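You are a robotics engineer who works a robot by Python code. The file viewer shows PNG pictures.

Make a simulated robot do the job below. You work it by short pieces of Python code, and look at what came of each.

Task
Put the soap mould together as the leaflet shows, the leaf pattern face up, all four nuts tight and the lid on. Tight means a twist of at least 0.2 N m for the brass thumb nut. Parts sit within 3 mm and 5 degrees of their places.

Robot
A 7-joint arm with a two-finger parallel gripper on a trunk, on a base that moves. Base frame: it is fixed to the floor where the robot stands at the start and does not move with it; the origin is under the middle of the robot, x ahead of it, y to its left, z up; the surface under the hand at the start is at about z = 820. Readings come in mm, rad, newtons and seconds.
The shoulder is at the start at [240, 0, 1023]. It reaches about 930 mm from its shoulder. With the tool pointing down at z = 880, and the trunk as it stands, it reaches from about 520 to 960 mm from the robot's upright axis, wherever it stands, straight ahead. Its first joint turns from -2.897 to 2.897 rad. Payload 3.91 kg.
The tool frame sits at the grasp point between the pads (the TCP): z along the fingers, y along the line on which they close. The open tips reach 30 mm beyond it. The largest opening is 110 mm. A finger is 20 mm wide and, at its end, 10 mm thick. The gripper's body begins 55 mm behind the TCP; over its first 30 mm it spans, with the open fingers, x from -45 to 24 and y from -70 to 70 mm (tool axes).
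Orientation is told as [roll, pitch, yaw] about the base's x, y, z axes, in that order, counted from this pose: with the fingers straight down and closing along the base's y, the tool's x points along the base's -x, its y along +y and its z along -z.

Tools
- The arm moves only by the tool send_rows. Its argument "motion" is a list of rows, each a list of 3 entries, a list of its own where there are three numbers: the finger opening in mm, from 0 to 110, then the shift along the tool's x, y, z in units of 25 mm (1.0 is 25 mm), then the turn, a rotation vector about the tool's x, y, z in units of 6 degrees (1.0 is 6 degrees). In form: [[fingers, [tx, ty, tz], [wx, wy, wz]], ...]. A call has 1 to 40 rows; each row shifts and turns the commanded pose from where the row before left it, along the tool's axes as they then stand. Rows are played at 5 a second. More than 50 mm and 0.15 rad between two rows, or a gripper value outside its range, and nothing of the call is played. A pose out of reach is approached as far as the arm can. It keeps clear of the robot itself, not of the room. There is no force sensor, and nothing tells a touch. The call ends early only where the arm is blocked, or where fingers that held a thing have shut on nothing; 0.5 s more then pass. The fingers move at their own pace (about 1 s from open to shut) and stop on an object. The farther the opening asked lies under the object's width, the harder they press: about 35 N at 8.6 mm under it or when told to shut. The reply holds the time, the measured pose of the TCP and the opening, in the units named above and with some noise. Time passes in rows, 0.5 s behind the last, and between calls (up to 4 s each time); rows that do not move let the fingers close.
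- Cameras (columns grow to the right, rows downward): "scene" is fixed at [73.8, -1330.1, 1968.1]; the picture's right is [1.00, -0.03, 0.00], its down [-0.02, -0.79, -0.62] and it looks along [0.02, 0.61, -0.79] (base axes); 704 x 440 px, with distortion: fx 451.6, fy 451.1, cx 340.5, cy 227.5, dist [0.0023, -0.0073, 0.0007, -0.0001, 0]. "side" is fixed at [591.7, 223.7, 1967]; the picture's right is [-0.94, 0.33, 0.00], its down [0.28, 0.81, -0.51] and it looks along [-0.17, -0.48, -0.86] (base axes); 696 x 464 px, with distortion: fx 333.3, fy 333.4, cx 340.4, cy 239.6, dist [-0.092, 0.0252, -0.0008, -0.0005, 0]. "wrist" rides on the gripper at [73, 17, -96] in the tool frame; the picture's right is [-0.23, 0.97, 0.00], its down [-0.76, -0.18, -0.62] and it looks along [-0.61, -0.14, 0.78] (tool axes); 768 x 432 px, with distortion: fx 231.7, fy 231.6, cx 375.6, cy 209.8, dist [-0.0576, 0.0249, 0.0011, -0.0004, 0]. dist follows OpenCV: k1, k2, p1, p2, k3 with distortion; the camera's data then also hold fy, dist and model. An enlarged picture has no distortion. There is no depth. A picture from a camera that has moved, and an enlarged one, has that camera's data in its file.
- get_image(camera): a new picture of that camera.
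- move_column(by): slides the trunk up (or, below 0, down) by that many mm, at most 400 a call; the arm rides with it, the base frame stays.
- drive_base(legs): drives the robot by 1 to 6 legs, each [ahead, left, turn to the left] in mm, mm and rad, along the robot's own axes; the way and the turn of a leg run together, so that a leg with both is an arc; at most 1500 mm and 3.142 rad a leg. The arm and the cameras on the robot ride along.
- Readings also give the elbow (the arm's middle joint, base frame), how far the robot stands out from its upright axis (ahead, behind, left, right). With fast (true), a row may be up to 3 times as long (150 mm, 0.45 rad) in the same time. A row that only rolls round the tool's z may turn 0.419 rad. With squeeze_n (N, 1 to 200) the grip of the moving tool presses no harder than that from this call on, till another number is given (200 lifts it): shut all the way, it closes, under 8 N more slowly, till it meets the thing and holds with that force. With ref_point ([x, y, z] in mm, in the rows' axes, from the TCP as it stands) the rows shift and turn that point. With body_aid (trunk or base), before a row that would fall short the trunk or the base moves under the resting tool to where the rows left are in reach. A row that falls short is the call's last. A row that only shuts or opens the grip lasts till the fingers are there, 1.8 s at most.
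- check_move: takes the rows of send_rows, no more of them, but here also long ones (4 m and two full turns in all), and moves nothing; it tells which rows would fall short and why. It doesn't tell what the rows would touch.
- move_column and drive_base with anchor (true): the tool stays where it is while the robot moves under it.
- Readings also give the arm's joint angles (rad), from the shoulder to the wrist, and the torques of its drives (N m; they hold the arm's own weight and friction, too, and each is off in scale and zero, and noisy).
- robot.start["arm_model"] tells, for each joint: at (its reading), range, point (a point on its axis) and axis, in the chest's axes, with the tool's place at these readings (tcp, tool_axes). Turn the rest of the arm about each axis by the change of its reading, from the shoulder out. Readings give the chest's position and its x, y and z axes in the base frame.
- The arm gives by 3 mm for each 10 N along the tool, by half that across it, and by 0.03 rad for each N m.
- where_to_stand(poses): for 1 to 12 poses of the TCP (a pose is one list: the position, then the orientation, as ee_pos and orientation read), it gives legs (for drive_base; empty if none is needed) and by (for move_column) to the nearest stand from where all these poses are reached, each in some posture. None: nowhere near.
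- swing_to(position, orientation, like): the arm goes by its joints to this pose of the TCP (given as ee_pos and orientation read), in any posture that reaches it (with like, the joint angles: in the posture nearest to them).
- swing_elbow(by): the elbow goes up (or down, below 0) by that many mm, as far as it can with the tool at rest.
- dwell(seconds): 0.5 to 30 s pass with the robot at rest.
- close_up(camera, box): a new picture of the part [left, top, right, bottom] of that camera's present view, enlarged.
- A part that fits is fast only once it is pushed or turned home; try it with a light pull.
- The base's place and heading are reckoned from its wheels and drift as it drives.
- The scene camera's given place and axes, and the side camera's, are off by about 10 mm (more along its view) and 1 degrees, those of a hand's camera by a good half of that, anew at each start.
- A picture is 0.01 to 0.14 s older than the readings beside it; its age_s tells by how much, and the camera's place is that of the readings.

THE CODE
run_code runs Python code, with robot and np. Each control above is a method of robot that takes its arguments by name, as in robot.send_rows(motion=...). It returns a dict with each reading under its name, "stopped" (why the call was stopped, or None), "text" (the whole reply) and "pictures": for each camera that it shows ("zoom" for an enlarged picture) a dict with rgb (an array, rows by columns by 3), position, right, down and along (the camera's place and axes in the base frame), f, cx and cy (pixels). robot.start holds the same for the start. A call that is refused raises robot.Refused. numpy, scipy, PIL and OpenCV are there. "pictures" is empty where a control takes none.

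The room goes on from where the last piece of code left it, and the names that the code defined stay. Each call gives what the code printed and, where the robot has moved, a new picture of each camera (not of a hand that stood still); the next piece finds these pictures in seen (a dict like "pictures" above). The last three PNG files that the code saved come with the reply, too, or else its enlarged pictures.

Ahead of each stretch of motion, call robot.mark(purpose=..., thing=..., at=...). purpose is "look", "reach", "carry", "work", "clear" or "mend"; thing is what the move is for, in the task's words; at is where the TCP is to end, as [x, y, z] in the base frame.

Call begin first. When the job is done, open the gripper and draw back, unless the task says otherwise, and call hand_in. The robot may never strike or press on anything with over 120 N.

Request:
begin()

```text
The code runs in /workdir/runs/start0.
t: 0.0
ee_pos: [332.3, -365.3, 1162.5]
orientation: [0.0, -0.001, 0.0]
gripper_width: 110.0
joint angles: [0.262, 2.054, 0.979, 1.77, 0.925, 1.974, 0.824]
joint torques: [0.19, 12.84, -7.12, -3.82, -0.02, -0.09, 0.01]
elbow: [531.2, -109.5, 1205.3]
trunk travel left (down, up): [-538.0, 145.0]
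robot x, y, heading: [-4.2, -2.9, -0.004]
stands out: [606.0, 340.0, 340.0, 434.0]
chest position: [140.0, -0.2, 1022.0]
chest axes: [[1.0, 0.0, 0.0], [0.0, 1.0, 0.0], [0.0, 0.0, 1.0]]
at 0 s; pictures: scene, wrist, side
```

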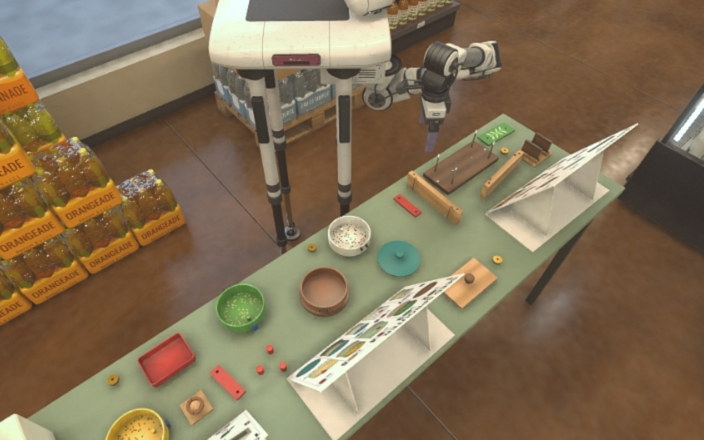

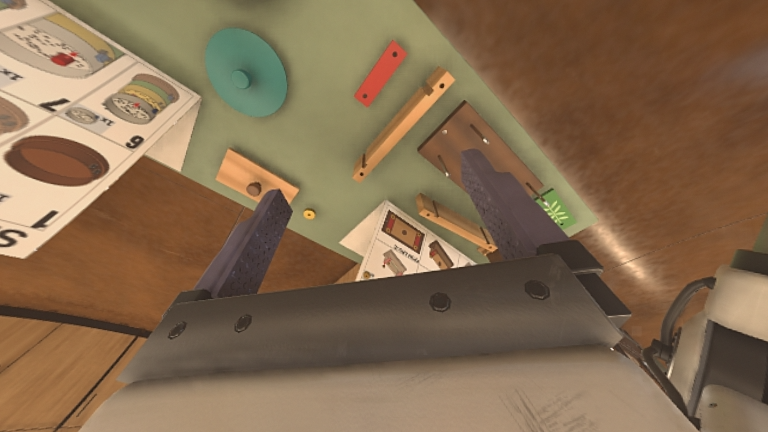

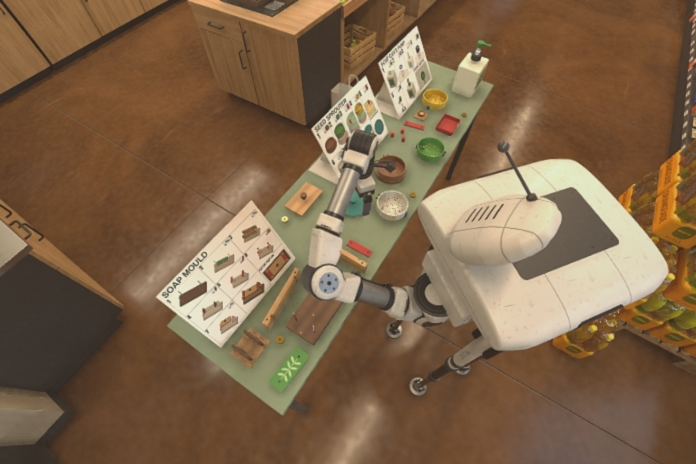

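```python
from PIL import Image
import json
print(robot.start.keys())
print(robot.start['arm_model'])
def cu(cam, box, name):
    r = robot.close_up(camera=cam, box=box)
    p = r['pictures']['zoom']
    Image.fromarray(p['rgb']).save(name)
    return p
p = cu('side',[150,195,310,355],'a.png')
print({k:v for k,v in p.items() if k!='rgb'}, p['rgb'].shape)
p = cu('side',[220,230,390,400],'b.png')
p = cu('scene',[385,105,565,240],'c.png')
```

```text
dict_keys(['stopped', 'text', 't', 'ee_pos', 'orientation', 'gripper_width', 'joint angles', 'joint torques', 'elbow', 'trunk travel left (down, up)', 'robot x, y, heading', 'stands out', 'chest position', 'chest axes', 'pictures', 'arm_model'])
{'at': [0.26232, 2.05355, 0.97878, 1.76994, 0.92572, 1.97379, 0.82345], 'range': [[-2.86234, 2.86234], [-1.15192, 2.16421], [-2.56563, 2.56563], [0.03491, 2.56563], [-2.86234, 2.86234], [-2.00713, 2.00713], [-3.00197, 3.00197]], 'point': [[100.0, 0.0, 100.0], [100.0, 0.0, 0.0], [192.4, -24.8, 50.1], [391.5, -108.6, 184.6], [345.8, -199.3, 249.3], [192.7, -364.4, 345.4], [192.6, -364.4, 275.4]], 'axis': [[0.0, 0.0, -1.0], [-0.2594, -0.9658, 0.0], [0.8554, -0.2297, 0.4643], [0.2273, -0.6389, -0.7349], [-0.6255, -0.6742, 0.3927], [0.7331, -0.6802, -0.0001], [-0.0005, -0.0003, -1.0]], 'slides': [False, False, False, False, False, False, False], 'tcp': [192.6, -364.5, 140.4], 'tool_axes': [[-1.0, 0.0007, 0.0005], [0.0007, 1.0, -0.0003], [-0.0005, -0.0003, -1.0]]}
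{'position': array([ 591.7,  223.7, 1967. ]), 'right': array([-0.945 ,  0.3271,  0.    ]), 'down': array([ 0.2817,  0.8138, -0.5083]), 'along': array([-0.1663, -0.4803, -0.8612]), 'f': 923.2, 'cx': 664.2, 'cy': 127.0, 'age_s': 0.071} (460, 696, 3)
at 0 s; pictures: a.png, b.png, c.png
```

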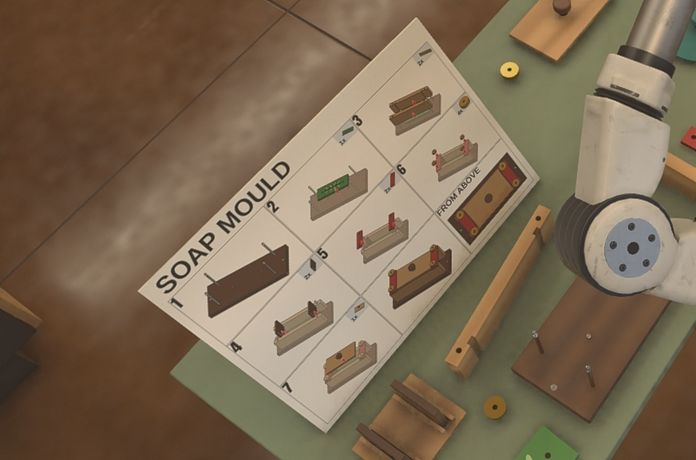

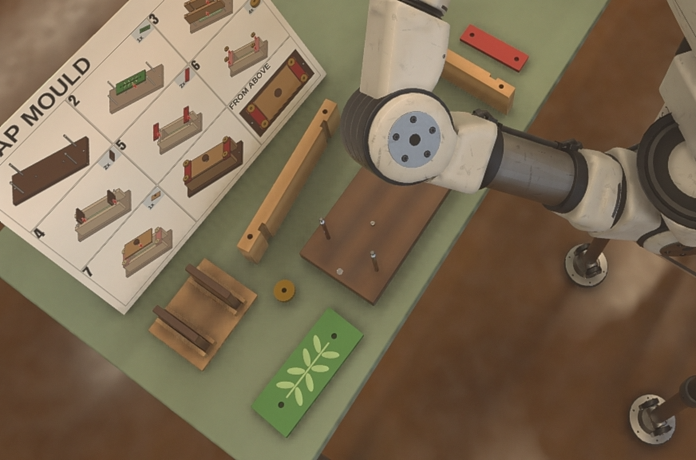

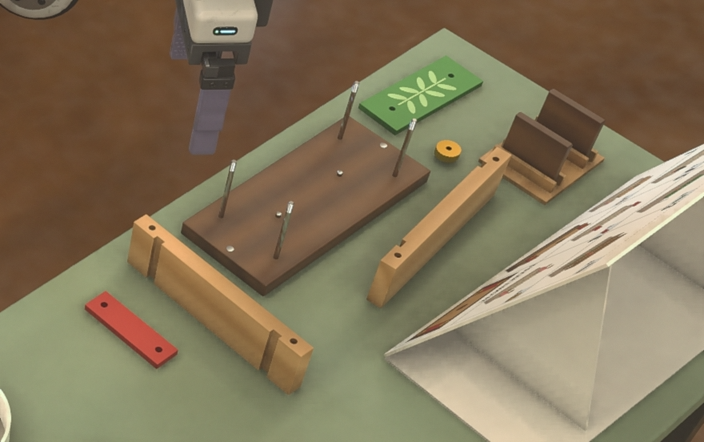

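```python
import cv2
def ray(p,u,v):
    if 'dist' in p and p.get('dist') is not None:
        K=np.array([[p['f'],0,p['cx']],[0,p.get('fy',p['f']),p['cy']],[0,0,1]])
        xy=cv2.undistortPointsIter(np.array([[[u,v]]],float),K,np.array(p['dist'],float),None,None,(3,100,1e-9))[0,0]
        x,y=xy
    else:
        x=(u-p['cx'])/p['f']; y=(v-p['cy'])/p['f']
    d=np.array(p['along'])+x*np.array(p['right'])+y*np.array(p['down'])
    return np.array(p['position'],float), d/np.linalg.norm(d)
def onz(p,u,v,z):
    o,d=ray(p,u,v); return o+d*(z-o[2])/d[2]
def proj(p,P):
    P=np.asarray(P,float); d=P-np.array(p['position'])
    z=d@np.array(p['along']); x=d@np.array(p['right'])/z; y=d@np.array(p['down'])/z
    if 'dist' in p and p.get('dist') is not None:
        k1,k2,p1,p2,k3=p['dist']; r2=x*x+y*y
        k=1+k1*r2+k2*r2*r2+k3*r2**3
        x,y=x*k+2*p1*x*y+p2*(r2+2*x*x), y*k+p1*(r2+2*y*y)+2*p2*x*y
    return np.stack([p['f']*x+p['cx'], p.get('fy',p['f'])*y+p['cy']],-1)
def tri(rays):
    A=np.zeros((3,3));b=np.zeros(3)
    for o,d in rays:
        M=np.eye(3)-np.outer(d,d);A+=M;b+=M@o
    P=np.linalg.solve(A,b)
    return P,[np.linalg.norm(np.cross(P-o,d)) for o,d in rays]
S0=robot.start['pictures']
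print({k:v for k,v in S0['wrist'].items() if k!='rgb'})
pa=robot.close_up(camera='side',box=[150,195,310,355])['pictures']['zoom']
corn=np.array([[138,290],[416,18],[540,180],[326,432]],float)
W,H=1500,1200
def dirs(p,pts): return np.array([ray(p,*q)[1] for q in pts])
D=dirs(pa,corn)
out=np.zeros((H,W,3),np.uint8)
for x0 in range(150,300,70):
  for y0 in range(195,350,45):
    p=robot.close_up(camera='side',box=[x0,y0,x0+78,y0+52])['pictures']['zoom']
    c=proj(p,p['position']+D*1000)
    M=cv2.getPerspectiveTransform(c.astype(np.float32),np.array([[0,0],[W,0],[W,H],[0,H]],np.float32))
    w=cv2.warpPerspective(p['rgb'],M,(W,H),flags=cv2.INTER_CUBIC)
    m=cv2.warpPerspective(np.ones(p['rgb'].shape[:2],np.uint8),M,(W,H),flags=cv2.INTER_NEAREST)
    m=cv2.erode(m,np.ones((9,9),np.uint8))
    out[m>0]=w[m>0]
print(p['f'])
Image.fromarray(out).save('leaf.png')
```

```text
{'position': array([ 259. , -347.6, 1259.9]), 'right': array([ 2.287e-01,  9.735e-01, -7.000e-04]), 'down': array([ 0.7603, -0.1781,  0.6247]), 'along': array([ 0.608 , -0.1435, -0.7809]), 'f': 231.7, 'cx': 375.6, 'cy': 209.8, 'fy': 231.6, 'dist': array([-0.0576,  0.0249,  0.0011, -0.0004,  0.    ]), 'model': 'radial', 'age_s': 0.092}
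2830.3
at 0 s; pictures: leaf.png
```

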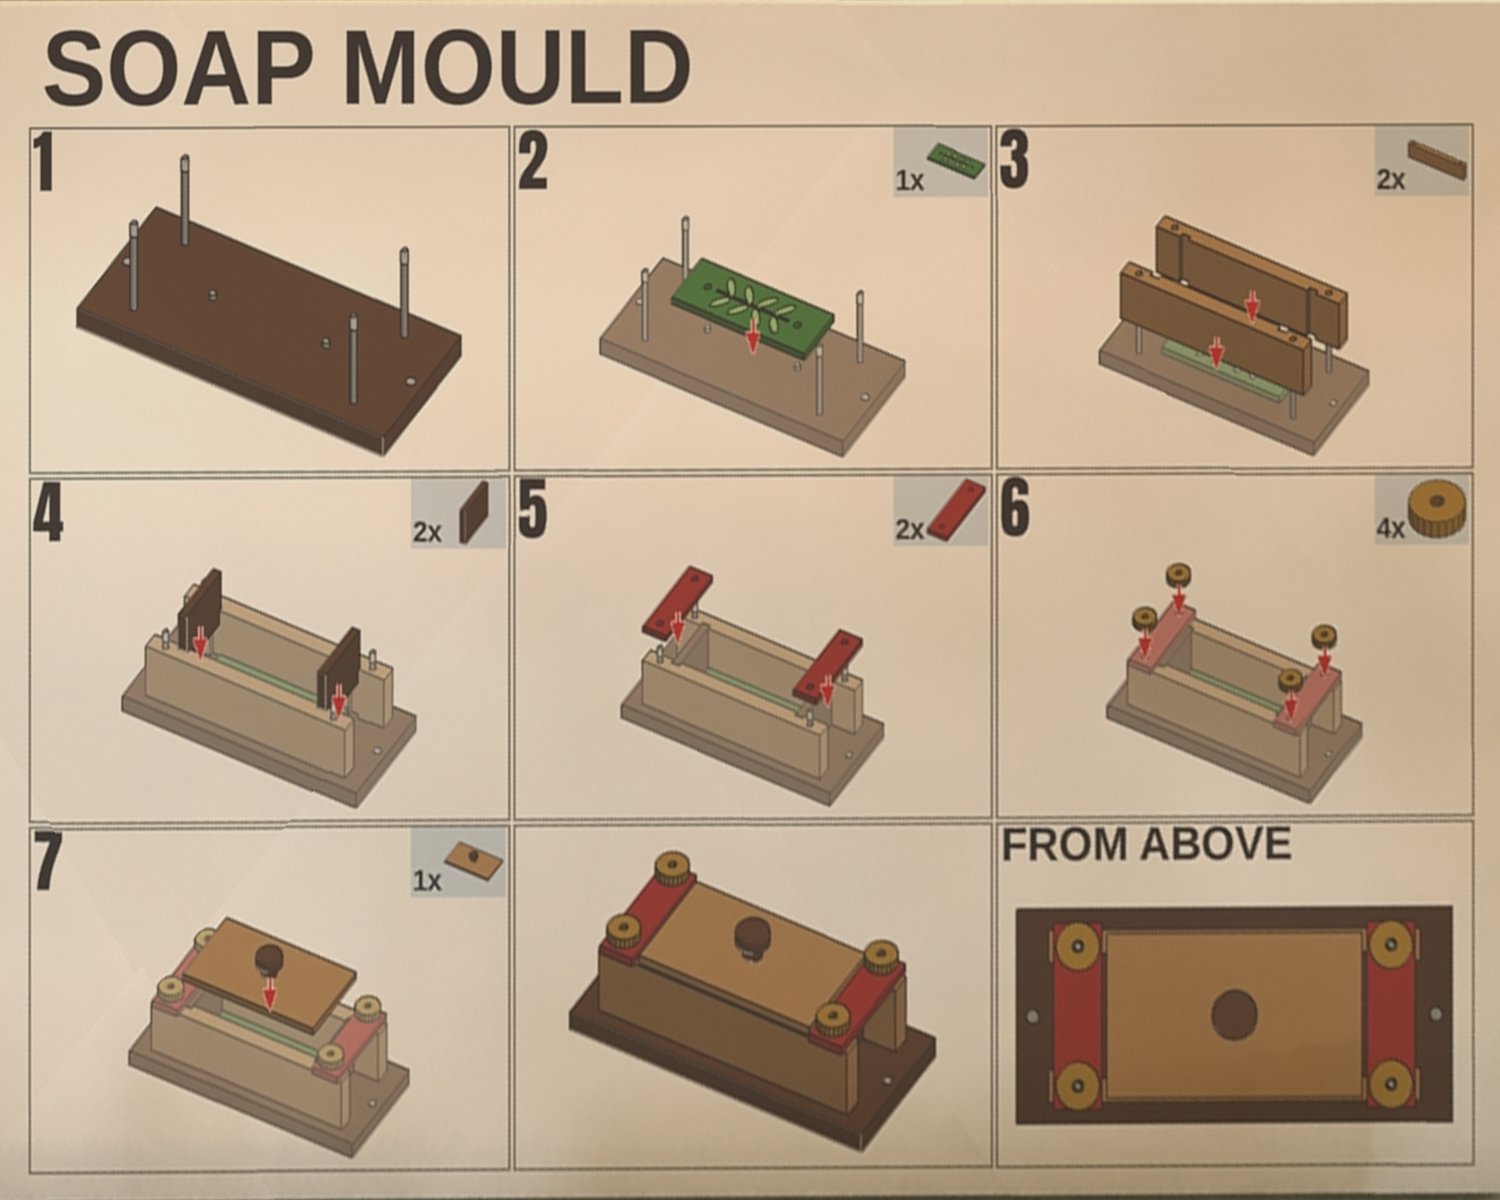

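```python
pb1=cu('scene',[80,290,320,440],'a.png')
pb2=cu('scene',[290,180,530,330],'b.png')
pb3=cu('side',[340,50,505,220],'c.png')
```

```text
at 0 s; pictures: a.png, b.png, c.png
```

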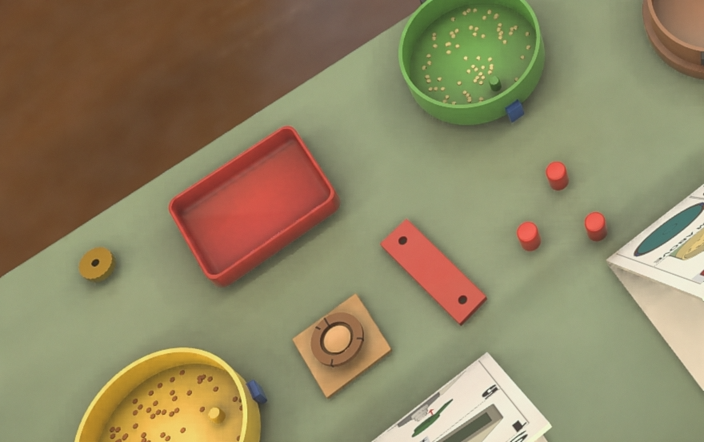

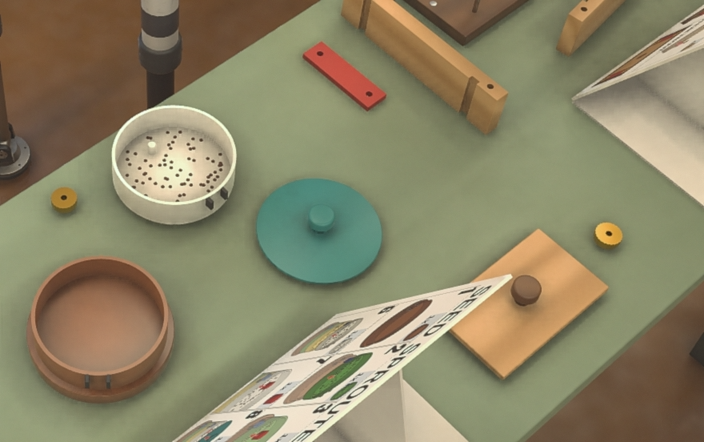

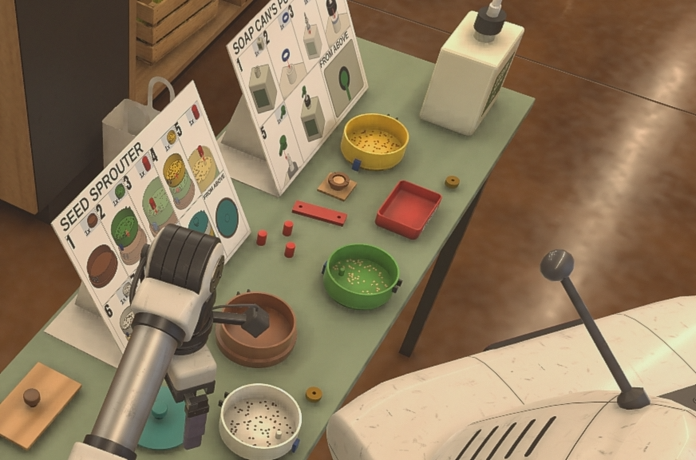

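```python
np.set_printoptions(precision=1,suppress=True,linewidth=160)
sc=S0['scene'];sd=S0['side'];wr=S0['wrist']
pts={'nutA':((504,150),(280,340)),'nutB':((497,259),(285,219)),'nutC':((312,247),(413,194)),'nutD':((113,379),(464,114)),'strap1':((407,205),(359,248)),'strap2':((227,382),(414,125)),'leaf':((495,134),(289,368)),'lidknob':((469,278),(303,195))}
for k,(a,b) in pts.items():
    print(k,tri([ray(sc,*a),ray(sd,*b)]),onz(sc,*a,825),onz(sd,*b,825))
for a in [(501,114),(624,187),(30,418),(340,439)]: print(a,onz(sc,*a,820))
for b in [(282,415),(167,325),(493,84)]: print(b,onz(sd,*b,820))
z1=cu('scene',[410,125,527,198],'a.png')
z2=cu('side',[250,285,366,362],'b.png')
z3=cu('wrist',[400,90,600,240],'c.png')
```

```text
nutA (array([ 700.8, -103.4,  838. ]), [np.float64(6.403171290849645), np.float64(6.4031712908496035)]) [714.7 -90.1 825. ] [ 695.9 -104.7  825. ]
nutB (array([ 561.3, -578.1,  834.1]), [np.float64(5.979369841842626), np.float64(5.979369841842468)]) [ 571.3 -573.2  825. ] [ 555.5 -581.7  825. ]
nutC (array([   6., -520.,  837.]), [np.float64(2.7519617874778453), np.float64(2.75196178747798)]) [   7.9 -512.8  825. ] [  -3.2 -527.6  825. ]
nutD (array([-487.4, -915.5,  836.4]), [np.float64(0.3394887872122859), np.float64(0.339488787212344)]) [-493.4 -911.2  825. ] [-497.8 -926.9  825. ]
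strap1 (array([ 319.1, -351.8,  829.6]), [np.float64(3.3255681535025685), np.float64(3.325568153502575)]) [ 323.2 -349.1  825. ] [ 314.7 -353.2  825. ]
strap2 (array([-202.2, -927.6,  827.1]), [np.float64(0.13756711884443087), np.float64(0.13756711884429462)]) [-202.6 -926.9  825. ] [-203.8 -929.7  825. ]
leaf (array([694.7,  -6. , 830.9]), [np.float64(4.668703734017218), np.float64(4.668703734017161)]) [702.7   0.2 825. ] [690.8  -5.6 825. ]
lidknob (array([ 458.1, -655.6,  855.4]), [np.float64(3.7555840331354493), np.float64(3.7555840331355097)]) [ 472.4 -638.1  825. ] [ 450.9 -678.   825. ]
(501, 114) [758.6 126.3 820. ]
(624, 187) [1087.  -282.8  820. ]
(30, 418) [ -671.1 -1000.1   820. ]
(340, 439) [   79.9 -1067.8   820. ]
(282, 415) [749.6 124.3 820. ]
(167, 325) [1069.3 -283.9  820. ]
(493, 84) [ -810.6 -1116.5   820. ]
at 0 s; pictures: a.png, b.png, c.png
```

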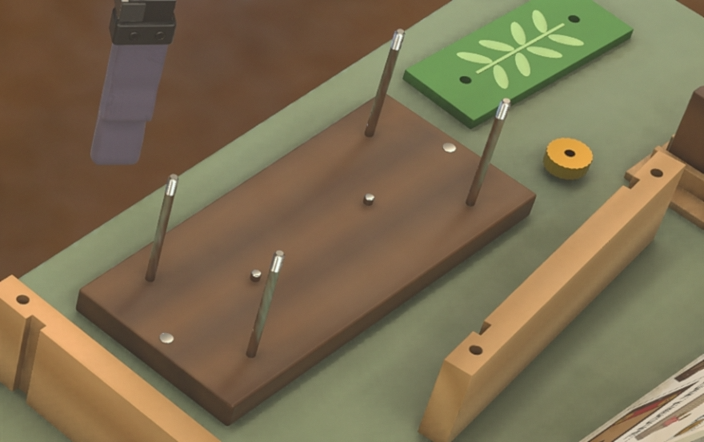

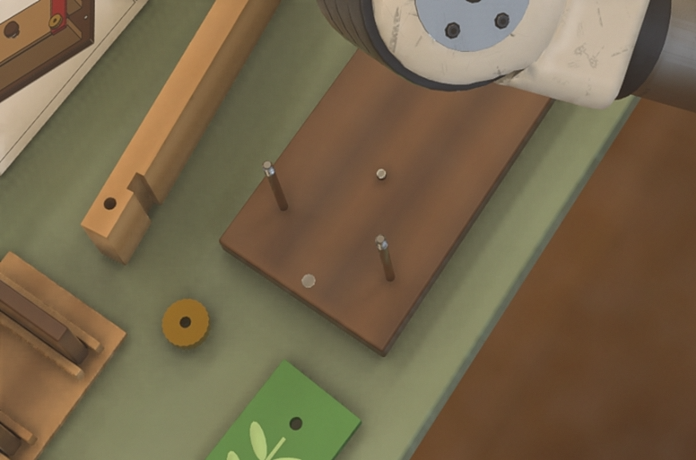

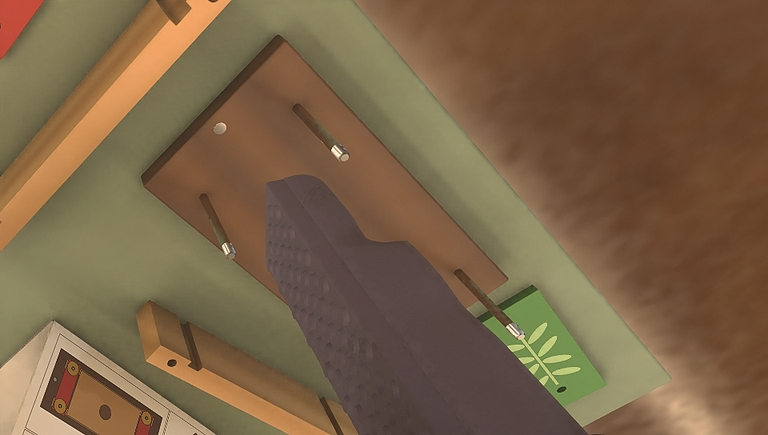

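```python
import time
t0=time.time()
for i in range(4):
    r=robot.get_image(camera='wrist'); p=r['pictures']['wrist']
    print([k for k in r.keys()], r['text'][:200], p['position'].tolist(), p['along'].tolist())
print(time.time()-t0)
SZ={'scene':(704,440),'side':(696,464),'wrist':(768,432)}
def zoom_px(cam,u,v,k=6):
    W,H=SZ[cam]; w,h=W/k,H/k
    l=min(max(u-w/2,0),W-w); t=min(max(v-h/2,0),H-h)
    p=robot.close_up(camera=cam,box=[int(round(l)),int(round(t)),int(round(l+w)),int(round(t+h))])['pictures']['zoom']
    p['cam']=cam
    return p
def save(p,name): Image.fromarray(p['rgb'] if isinstance(p,dict) else p).save(name)
z4=zoom_px('scene',515,150); save(z4,'a.png')
z5=zoom_px('side',270,355); save(z5,'b.png')
z6=zoom_px('scene',440,195); save(z6,'c.png')
print(z4['f'],z5['f'])
```

```text
['stopped', 'text', 'taken', 'pictures'] taken [259.0, -347.6, 1259.9] [0.608, -0.1435, -0.7809]
['stopped', 'text', 'taken', 'pictures'] taken [259.0, -347.6, 1259.9] [0.608, -0.1435, -0.7809]
['stopped', 'text', 'taken', 'pictures'] taken [259.0, -347.6, 1259.9] [0.608, -0.1435, -0.7809]
['stopped', 'text', 'taken', 'pictures'] taken [259.0, -347.6, 1259.9] [0.608, -0.1435, -0.7809]
4.239177465438843
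2687.1 1850.5
at 0 s; pictures: a.png, b.png, c.png
```

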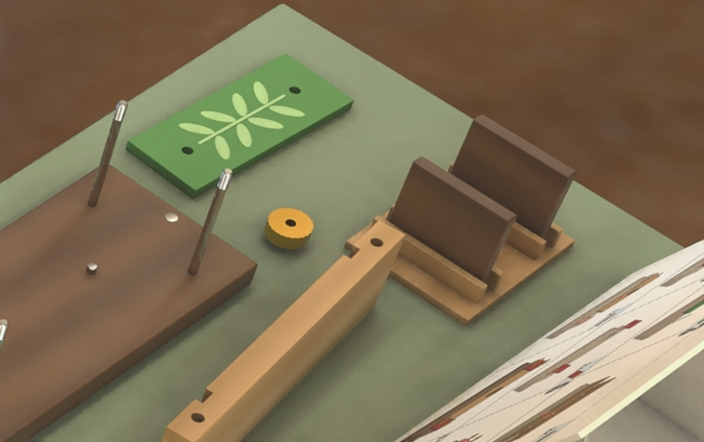

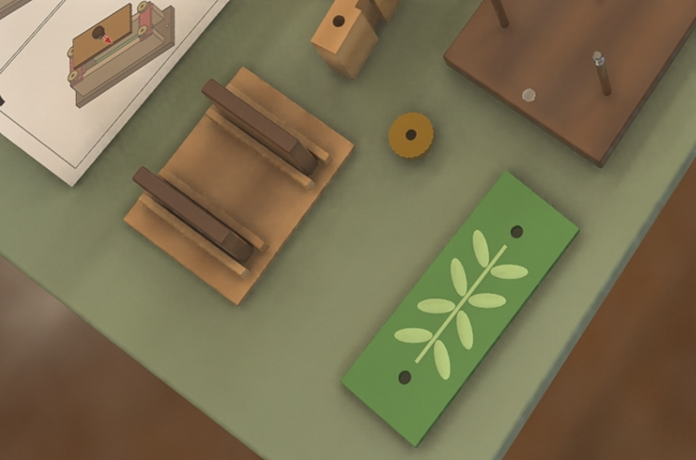

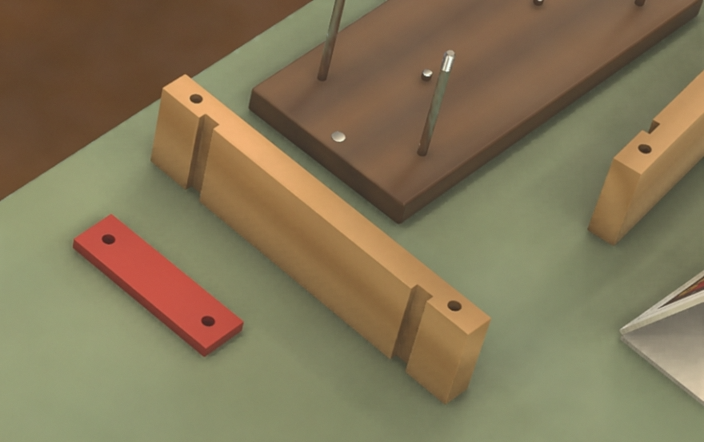

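```python
def mosaic(ps,name,cols=2):
    ims=[(p['rgb'] if isinstance(p,dict) else p) for p in ps]
    H=max(i.shape[0] for i in ims);W=max(i.shape[1] for i in ims)
    H=500;W=800
    rows=(len(ims)+cols-1)//cols
    out=np.zeros((rows*H,cols*W,3),np.uint8)
    for k,i in enumerate(ims):
        out[(k//cols)*H:(k//cols)*H+i.shape[0],(k%cols)*W:(k%cols)*W+i.shape[1]]=i
    Image.fromarray(out).save(name)
w1=zoom_px('wrist',405,72); w2=zoom_px('wrist',335,195); w3=zoom_px('wrist',465,145); w4=zoom_px('wrist',545,215)
mosaic([w1,w2,w3,w4],'a.png')
s1=zoom_px('side',330,235); s2=zoom_px('side',440,130); s3=zoom_px('side',400,190); s4=zoom_px('side',295,295)
mosaic([s1,s2,s3,s4],'b.png')
c1=zoom_px('scene',480,272); c2=zoom_px('scene',330,245); c3=zoom_px('scene',240,375); c4=zoom_px('scene',140,380)
mosaic([c1,c2,c3,c4],'c.png')
```

```text
at 0 s; pictures: a.png, b.png, c.png
```

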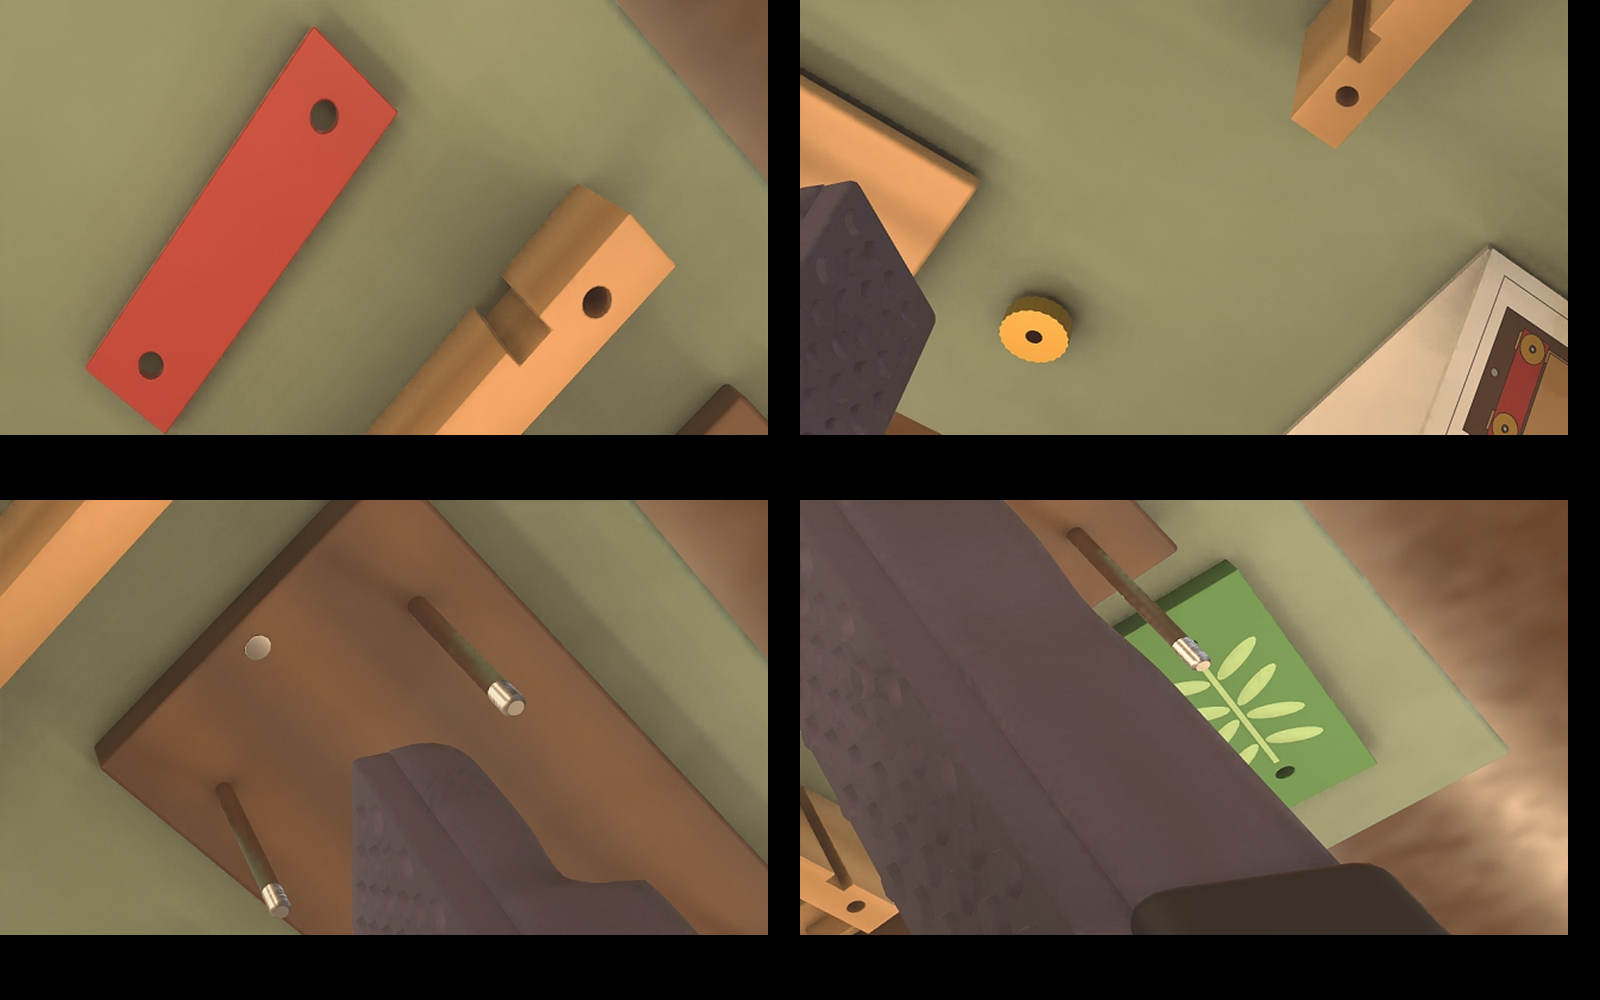

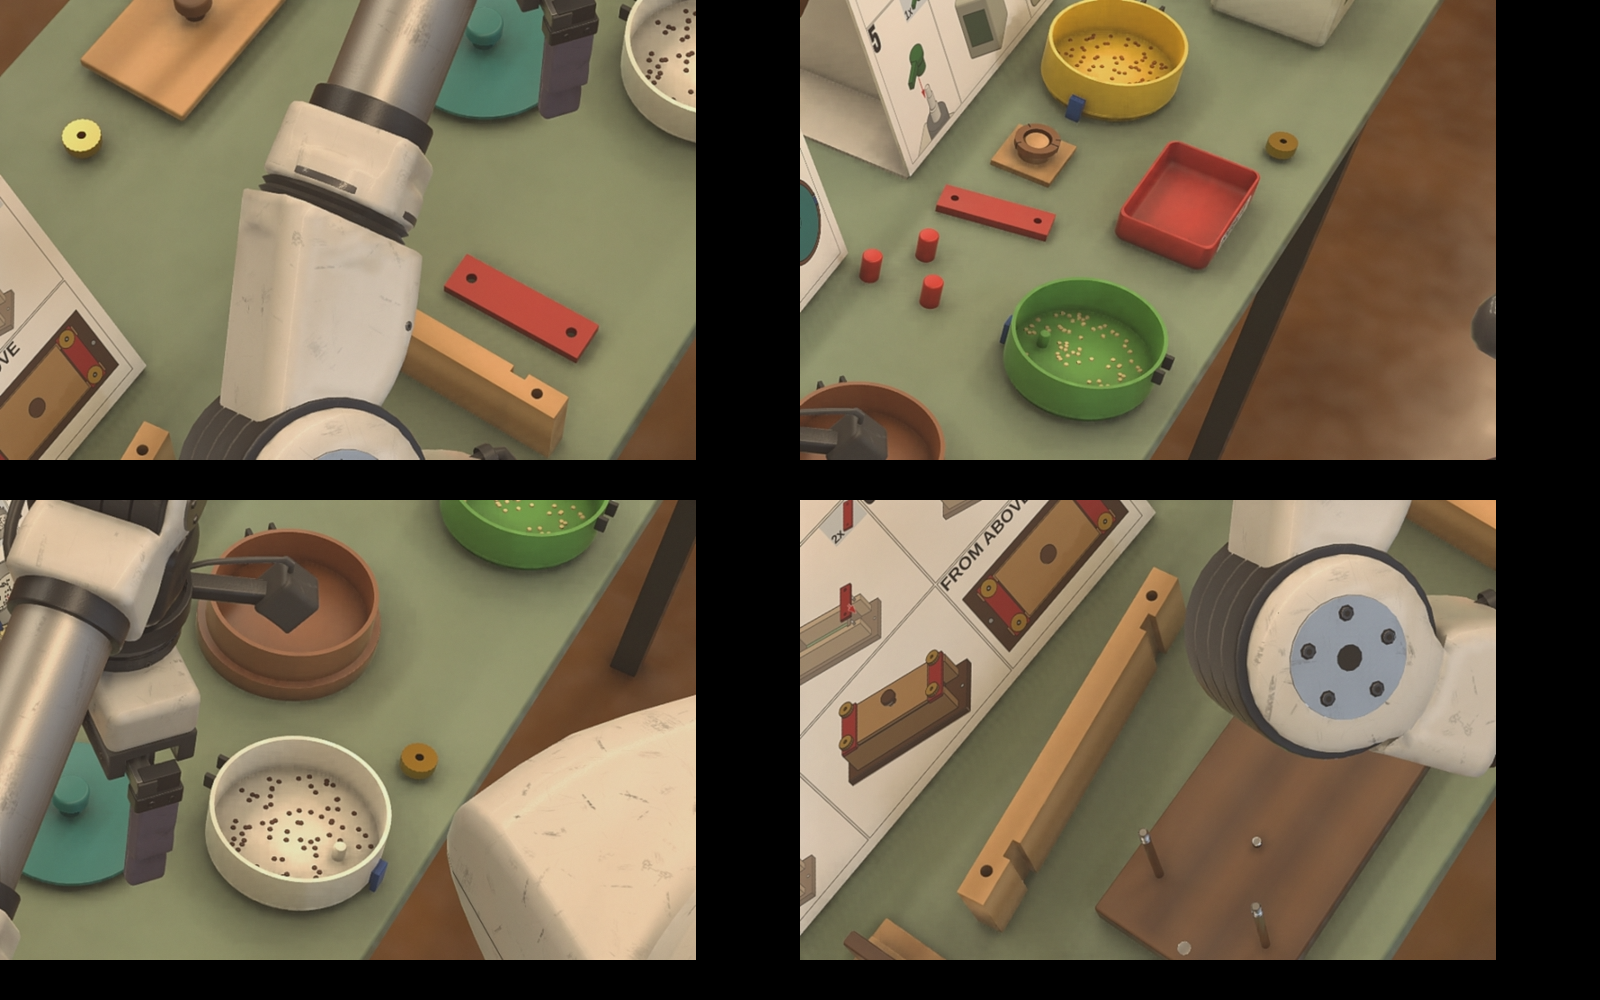

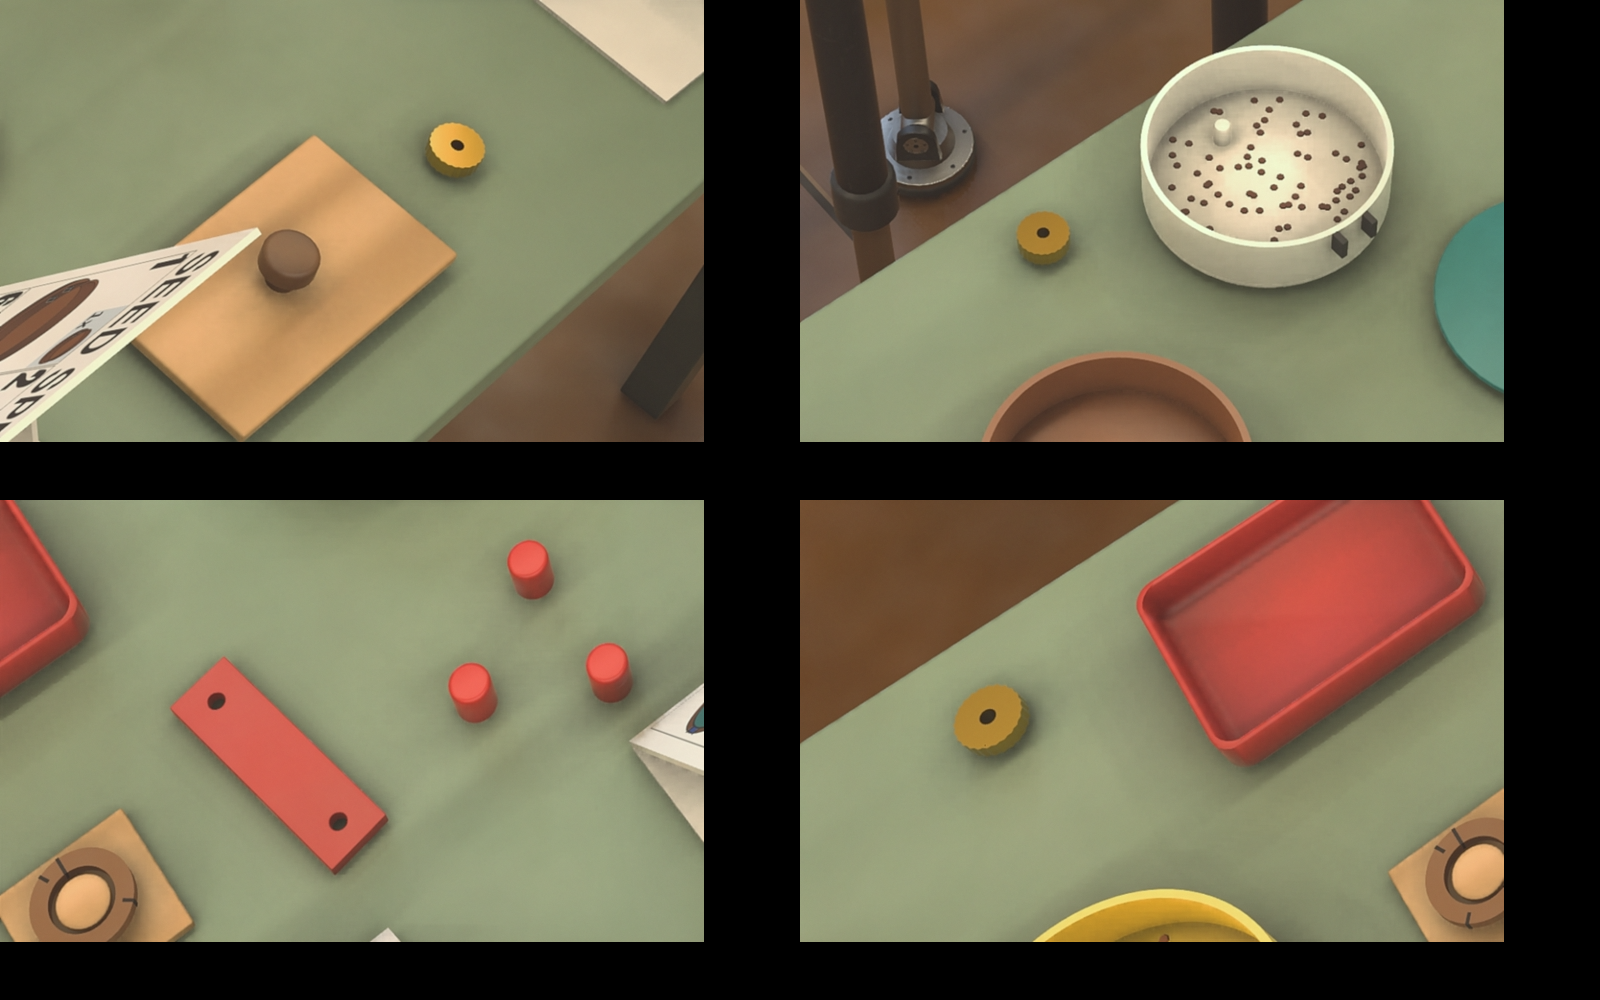

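```python
from scipy.spatial.transform import Rotation as Rot
from scipy.optimize import least_squares
from scipy import ndimage as ndi
def blob(p,u,v,r=14,dark=True):
    """sub-pixel ellipse fit by radial edge search"""
    g=p['rgb'].astype(float); g=ndi.gaussian_filter(g,(0.7,0.7,0))
    c=np.array([u,v],float)
    for it in range(3):
        th=np.linspace(0,2*np.pi,48,endpoint=False); rs=np.arange(1.5,r,0.25)
        X=c[0]+np.outer(np.cos(th),rs);Y=c[1]+np.outer(np.sin(th),rs)
        I=np.stack([ndi.map_coordinates(g[...,k],[Y,X],order=1,mode='nearest') for k in range(3)],-1)
        bg=np.median(I[:,-3:].reshape(-1,3),0)
        d=np.linalg.norm(I-bg,axis=-1)
        G=-ndi.gaussian_filter1d(d,3,axis=1,order=1)
        j=G.argmax(1)
        E=np.stack([X[np.arange(48),j],Y[np.arange(48),j]],-1).astype(np.float32)
        keep=np.ones(48,bool)
        for _ in range(3):
            (cx,cy),(a,b),an=cv2.fitEllipse(E[keep]); t=np.radians(an)
            q=(E-[cx,cy])@np.array([[np.cos(t),-np.sin(t)],[np.sin(t),np.cos(t)]])
            e=np.abs(np.hypot(q[:,0]/(a/2),q[:,1]/(b/2))-1)*(a+b)/4
            keep=e<max(0.5,2.5*np.median(e))
        c=np.array([cx,cy])
    return c,(a,b)
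def camR(p):
    M=np.stack([p['right'],p['down'],p['along']],1); U,_,Vt=np.linalg.svd(M); return U@Vt
OBS=[]
def add(p,name,u,v,r=0,st=0,sig=None,cam=None):
    cam=cam or p['cam']
    if r:
        c,ab=blob(p,u,v,r)
        if np.hypot(c[0]-u,c[1]-v)>2.0: print('moved',name,cam,(u,v),c,ab)
        u,v=c
    OBS.append(dict(cam=cam,name=name,pos=np.array(p['position'],float),R=camR(p),x=(u-p['cx'])/p['f'],y=(v-p['cy'])/p['f'],f=p['f'],st=st,sig=sig or (0.4 if r else 1.0)))
z1['cam']='scene';z2['cam']='side';z3['cam']='wrist'
add(z1,'leafM',465,80,12);add(z4,'leafP',295,90,11);add(z1,'nutA',569,153,10);add(z1,'w2P',656,173,11);add(z1,'w2M',475,350,12);add(z6,'w1N',196,99,11);add(z6,'w1F',454,306,12)
add(z6,'s1N',108,239,12);add(z6,'s1F',208,321,12);add(z1,'scrP',449,147,11);add(z1,'scrM',166,338,11)
add(z1,'tNM',174,177);add(z1,'tFM',279,253);add(z1,'tNP',400,32);add(z1,'tFP',505,101);add(z1,'pinP',369,198);add(z1,'pinM',256,273)
add(c1,'nutB',457,145,11);add(c2,'nutC',243,233,11);add(c3,'s2N',216,201,14);add(c3,'s2F',338,321,14);add(c4,'nutD',188,216,14)
add(z5,'leafM',517,232,12);add(z5,'leafP',404,377,12);add(z5,'nutA',411,134,10);add(s4,'w2P',186,371,11);add(s4,'w2M',352,95,10);add(s1,'w1N',537,393,10)
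add(s1,'s1N',571,332,10);add(s1,'s1F',471,278,10);add(s1,'nutB',81,135,9);add(s3,'nutC',419,257,8);add(s2,'nutD',483,141,7);add(s2,'s2N',237,220,8);add(s2,'s2F',155,198,8)
add(z2,'scrP',308,281,11);add(z2,'pinP',381,173);add(z2,'tFP',267,165);add(z2,'tNP',380,239)
add(w1,'s1N',324,116,24);add(w1,'s1F',151,365,20);add(w1,'w1N',597,302,23);add(w2,'w1F',547,96,18);add(w2,'nutB',233,337,14);add(w3,'scrM',258,147,19)
add(w3,'tNM',515,207);add(w3,'tFM',281,411);add(w4,'tNP',403,165);add(w4,'leafP',485,272,15);add(w4,'w2P',55,406,14)
ZG=[['leafM','leafP'],['nutA','nutB','nutC','nutD'],['w1N','w1F','w2M','w2P'],['s1N','s1F','s2N','s2F'],['scrP','scrM'],['tNM','tFM','tNP','tFP'],['pinP','pinM']]
CAL={'scene':np.zeros(6),'side':np.zeros(6),'wrist':np.zeros(6)}
PT={}; STC={}
def corr(cam,pos,R,cal=None):
    c=(cal or CAL)[cam]
    return pos+R@c[:3], R@Rot.from_rotvec(c[3:]/1000).as_matrix()
EXTRA=[]
def ba(verbose=True,stsig=(0.3,0.7)):
    names=sorted({o['name'] for o in OBS})
    for n in names:
        if n not in PT:
            rs=[]
            for o in OBS:
                if o['name']==n:
                    P,R=corr(o['cam'],o['pos'],o['R']);d=R@np.array([o['x'],o['y'],1]);rs.append((P,d/np.linalg.norm(d)))
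            PT[n]=tri(rs)[0] if len(rs)>1 else rs[0][0]+rs[0][1]*(850-rs[0][0][2])/rs[0][1][2]
    sts=sorted({o['st'] for o in OBS if o['cam']=='wrist'})
    x0=np.concatenate([CAL['scene'],CAL['side'],CAL['wrist']]+[STC.get(s,np.zeros(6)) for s in sts]+[PT[n] for n in names])
    def unpack(x):
        cal={'scene':x[:6],'side':x[6:12],'wrist':x[12:18]}
        stc={s:x[18+6*i:24+6*i] for i,s in enumerate(sts)}; k=18+6*len(sts)
        return cal,stc,{n:x[k+3*i:k+3*i+3] for i,n in enumerate(names)}
    def res(x):
        cal,stc,pt=unpack(x); r=[]
        Rc={c:Rot.from_rotvec(cal[c][3:]/1000).as_matrix() for c in cal}
        Rs={s:Rot.from_rotvec(stc[s][3:]/1000).as_matrix() for s in stc}
        for o in OBS:
            P=o['pos']+o['R']@cal[o['cam']][:3];R=o['R']@Rc[o['cam']]
            if o['cam']=='wrist': P=P+stc[o['st']][:3];R=Rs[o['st']]@R
            d=R.T@(pt[o['name']]-P)
            r+= [(d[0]/d[2]-o['x'])*o['f']/o['sig'],(d[1]/d[2]-o['y'])*o['f']/o['sig']]
        for c in ('scene','side'): r+=list(cal[c]/[7,7,14,12,12,12])
        r+=list(cal['wrist']/[4,4,6,7,7,7])
        for s in sts: r+=list(stc[s]/np.repeat(stsig,3))
        for g in ZG:
            z=np.array([pt[n][2] for n in g if n in pt]); r+=list((z-z.mean())/0.05) if len(z) else []
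        for e in EXTRA: r+=list(e(cal,stc,pt))
        return np.array(r)
    s=least_squares(res,x0,loss='soft_l1',f_scale=2.0)
    cal,stc,pt=unpack(s.x);CAL.update(cal);STC.update(stc);PT.update(pt)
    sg=np.sqrt(np.diag(np.linalg.pinv(s.jac.T@s.jac))); cs,ss,ps=unpack(sg)
    r=s.fun[:2*len(OBS)].reshape(-1,2)
    if verbose:
        print('rms',np.sqrt((r**2).mean()))
        for o,e in zip(OBS,r):
            if np.hypot(*e)>3: print(' big',o['cam'],o['st'],o['name'],e)
        for c in cal: print(c,cal[c],'+-',cs[c])
        for t in sts: print('st',t,np.round(stc[t],2).tolist())
        for n in names: print(n,np.round(pt[n],2).tolist(),'+-',ps[n])
    return s
s=ba()
def dist(a,b): return round(float(np.linalg.norm(PT[a]-PT[b])),2)
for a,b in [('leafM','leafP'),('pinM','pinP'),('w1N','w1F'),('w2M','w2P'),('tNM','tNP'),('tFM','tFP'),('tNM','tFM'),('tNP','tFP'),('s1N','s1F'),('s2N','s2F'),('scrM','scrP')]: print(a,b,dist(a,b))
```

```text
rms 0.24086115042206882
scene [-0.3 -1.2  3.8 -3.6 -1.6 -6.3] +- [ 5.2  4.8 10.3  1.   2.7  3.4]
side [ -4.6  -9.6 -10.5  -4.6  -1.7  -0.7] +- [4.9 4.7 9.2 1.1 2.3 3.8]
wrist [ 1.5 -2.1  2.1  1.4 -3.5 -5.2] +- [3.5 3.5 4.5 1.7 2.8 3.4]
st 0 [-0.0, 0.01, -0.01, -0.05, 0.03, 0.02]
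leafM [657.4, -32.29, 830.42] +- [5.3 5.2 6. ]
leafP [739.59, 24.27, 830.42] +- [5.8 5.7 6. ]
nutA [702.95, -106.64, 836.49] +- [5.4 4.9 6. ]
nutB [564.62, -582.17, 836.49] +- [4.6 3.9 6. ]
nutC [5.89, -525.86, 836.49] +- [4.2 3.9 6. ]
nutD [-486.47, -922.15, 836.49] +- [7.5 6.7 6. ]
pinM [491.79, -212.88, 844.44] +- [4.3 4.2 6. ]
pinP [569.66, -151.83, 844.44] +- [4.7 4.5 6. ]
s1F [343.3, -387.06, 830.34] +- [3.7 3.5 6. ]
s1N [294.77, -326.3, 830.34] +- [3.7 3.6 6. ]
s2F [-170.45, -957.84, 830.34] +- [5.4 6.3 6. ]
s2N [-228.41, -905.9, 830.34] +- [5.7 6.  6. ]
scrM [432.85, -259.94, 841.05] +- [4.  3.8 6. ]
scrP [628.48, -105.08, 841.05] +- [5.  4.8 6. ]
tFM [479.03, -273.01, 919.85] +- [4.2 3.8 5.5]
tFP [630.44, -152.61, 919.85] +- [5.  4.5 5.5]
tNM [430.78, -211.99, 919.85] +- [4.  4.  5.5]
tNP [582.57, -91.52, 919.85] +- [4.8 4.8 5.5]
w1F [462.11, -422.11, 882.25] +- [4.  3.6 5.7]
w1N [344.35, -268.19, 882.26] +- [3.8 3.8 5.7]
w2M [587.56, -311.31, 882.25] +- [4.7 3.9 5.7]
w2P [723.76, -173.54, 882.26] +- [5.5 4.6 5.7]
leafM leafP 99.77
pinM pinP 98.95
w1N w1F 193.8
w2M w2P 193.73
tNM tNP 193.79
tFM tFP 193.44
tNM tFM 77.79
tNP tFP 77.6
s1N s1F 77.76
s2N s2F 77.83
scrM scrP 249.5
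at 0 s; pictures: none, as the robot has not moved
```

```python
def cp(p,cam=None,st=None):
    """picture with corrected camera"""
    cam=cam or p['cam']; P,R=corr(cam,np.array(p['position'],float),camR(p))
    if cam=='wrist' and st is not None and st in STC:
        P=P+STC[st][:3];R=Rot.from_rotvec(STC[st][3:]/1000).as_matrix()@R
    q=dict(p);q.update(position=P,right=R[:,0],down=R[:,1],along=R[:,2]);return q
for k in S0: S0[k]['cam']=k
pa['cam']='side'
def T(*a):
    P,e=tri([ray(cp(p),u,v) for p,u,v in a]); return np.round(P,1),np.round(max(e),2)
print('table corner',T((z4,283,4),(w4,708,250)))
print('leaf corners',[T((z4,*a),(z5,*b)) for a,b in [((127,143),(579,230)),((196,190),(508,171)),((353,100),(342,382)),((286,54),(416,447))]])
print('end1 top',[T((z4,*a),(z5,*b)) for a,b in [((413,162),(298,141)),((421,157),(289,153)),((516,216),(202,90)),((507,221),(211,79))]])
print('end2 top',[T((z4,*a),(z5,*b)) for a,b in [((473,119),(229,231)),((481,114),(220,243)),((576,171),(133,178)),((568,177),(142,167))]])
print('leaflet1',[T((sc,*a),(pa,*b)) for a,b in [((638,124),(138,290)),((486,213),(540,180))]])
print('leaflet2 top corner',T((c1,260,230),(sd,311,128)),T((sc,325,390),(sd,368,75)),T((sc,288,379),(sd,388,132)))
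print('lid',T((c1,315,136),(s1,181,116)),T((c1,456,255),(s1,82,60)))
print('wall1 bottom',T((z6,152,161),(w1,578,184)))
print('base corner',T((z1,80,291),(z3,281,36)),T((z1,535,196),(z2,220,240)))
f1=zoom_px('wrist',270,210); f2=zoom_px('wrist',480,172); f3=zoom_px('scene',435,122); f4=zoom_px('side',365,190)
mosaic([f1,f2,f3,f4],'a.png')
```

```text
table corner (array([760.4, 126. , 818.6]), np.float64(0.14))
leaf corners [(array([622.1, -21.5, 827.5]), np.float64(0.07)), (array([654. , -68.4, 829.7]), np.float64(1.08)), (array([774.8,  14.8, 829.5]), np.float64(0.63)), (array([742.9,  61.6, 829.2]), np.float64(0.72))]
end1 top [(array([ 761.1, -110. ,  887. ]), np.float64(0.17)), (array([ 767.5, -105.1,  886.5]), np.float64(0.12)), (array([ 808.8, -157.7,  886.7]), np.float64(0.48)), (array([ 802.3, -162.2,  887. ]), np.float64(0.24))]
end2 top [(array([808.1, -73. , 887.9]), np.float64(0.22)), (array([814.3, -68.3, 887.7]), np.float64(0.11)), (array([ 855.5, -120.3,  887.5]), np.float64(0.59)), (array([ 849.6, -124.9,  887. ]), np.float64(0.49))]
leaflet1 [(array([ 994.8, -268.1, 1086. ]), np.float64(0.13)), (array([ 571.2, -394.1,  827.5]), np.float64(2.03))]
leaflet2 top corner (array([ 370.4, -786.5, 1089.5]), np.float64(0.34)) (array([   42.7, -1039. ,  1091.7]), np.float64(10.29)) (array([ -48.7, -927.6,  829.3]), np.float64(1.49))
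lid (array([ 494., -575.,  836.]), np.float64(0.31)) (array([ 548.6, -645.9,  835.6]), np.float64(0.74))
wall1 bottom (array([ 327.5, -259.3,  822. ]), np.float64(0.46))
base corner (array([ 387.2, -221.8,  840.2]), np.float64(1.71)) (array([ 671.8, -145.9,  838.6]), np.float64(0.21))
at 0 s; pictures: a.png
```

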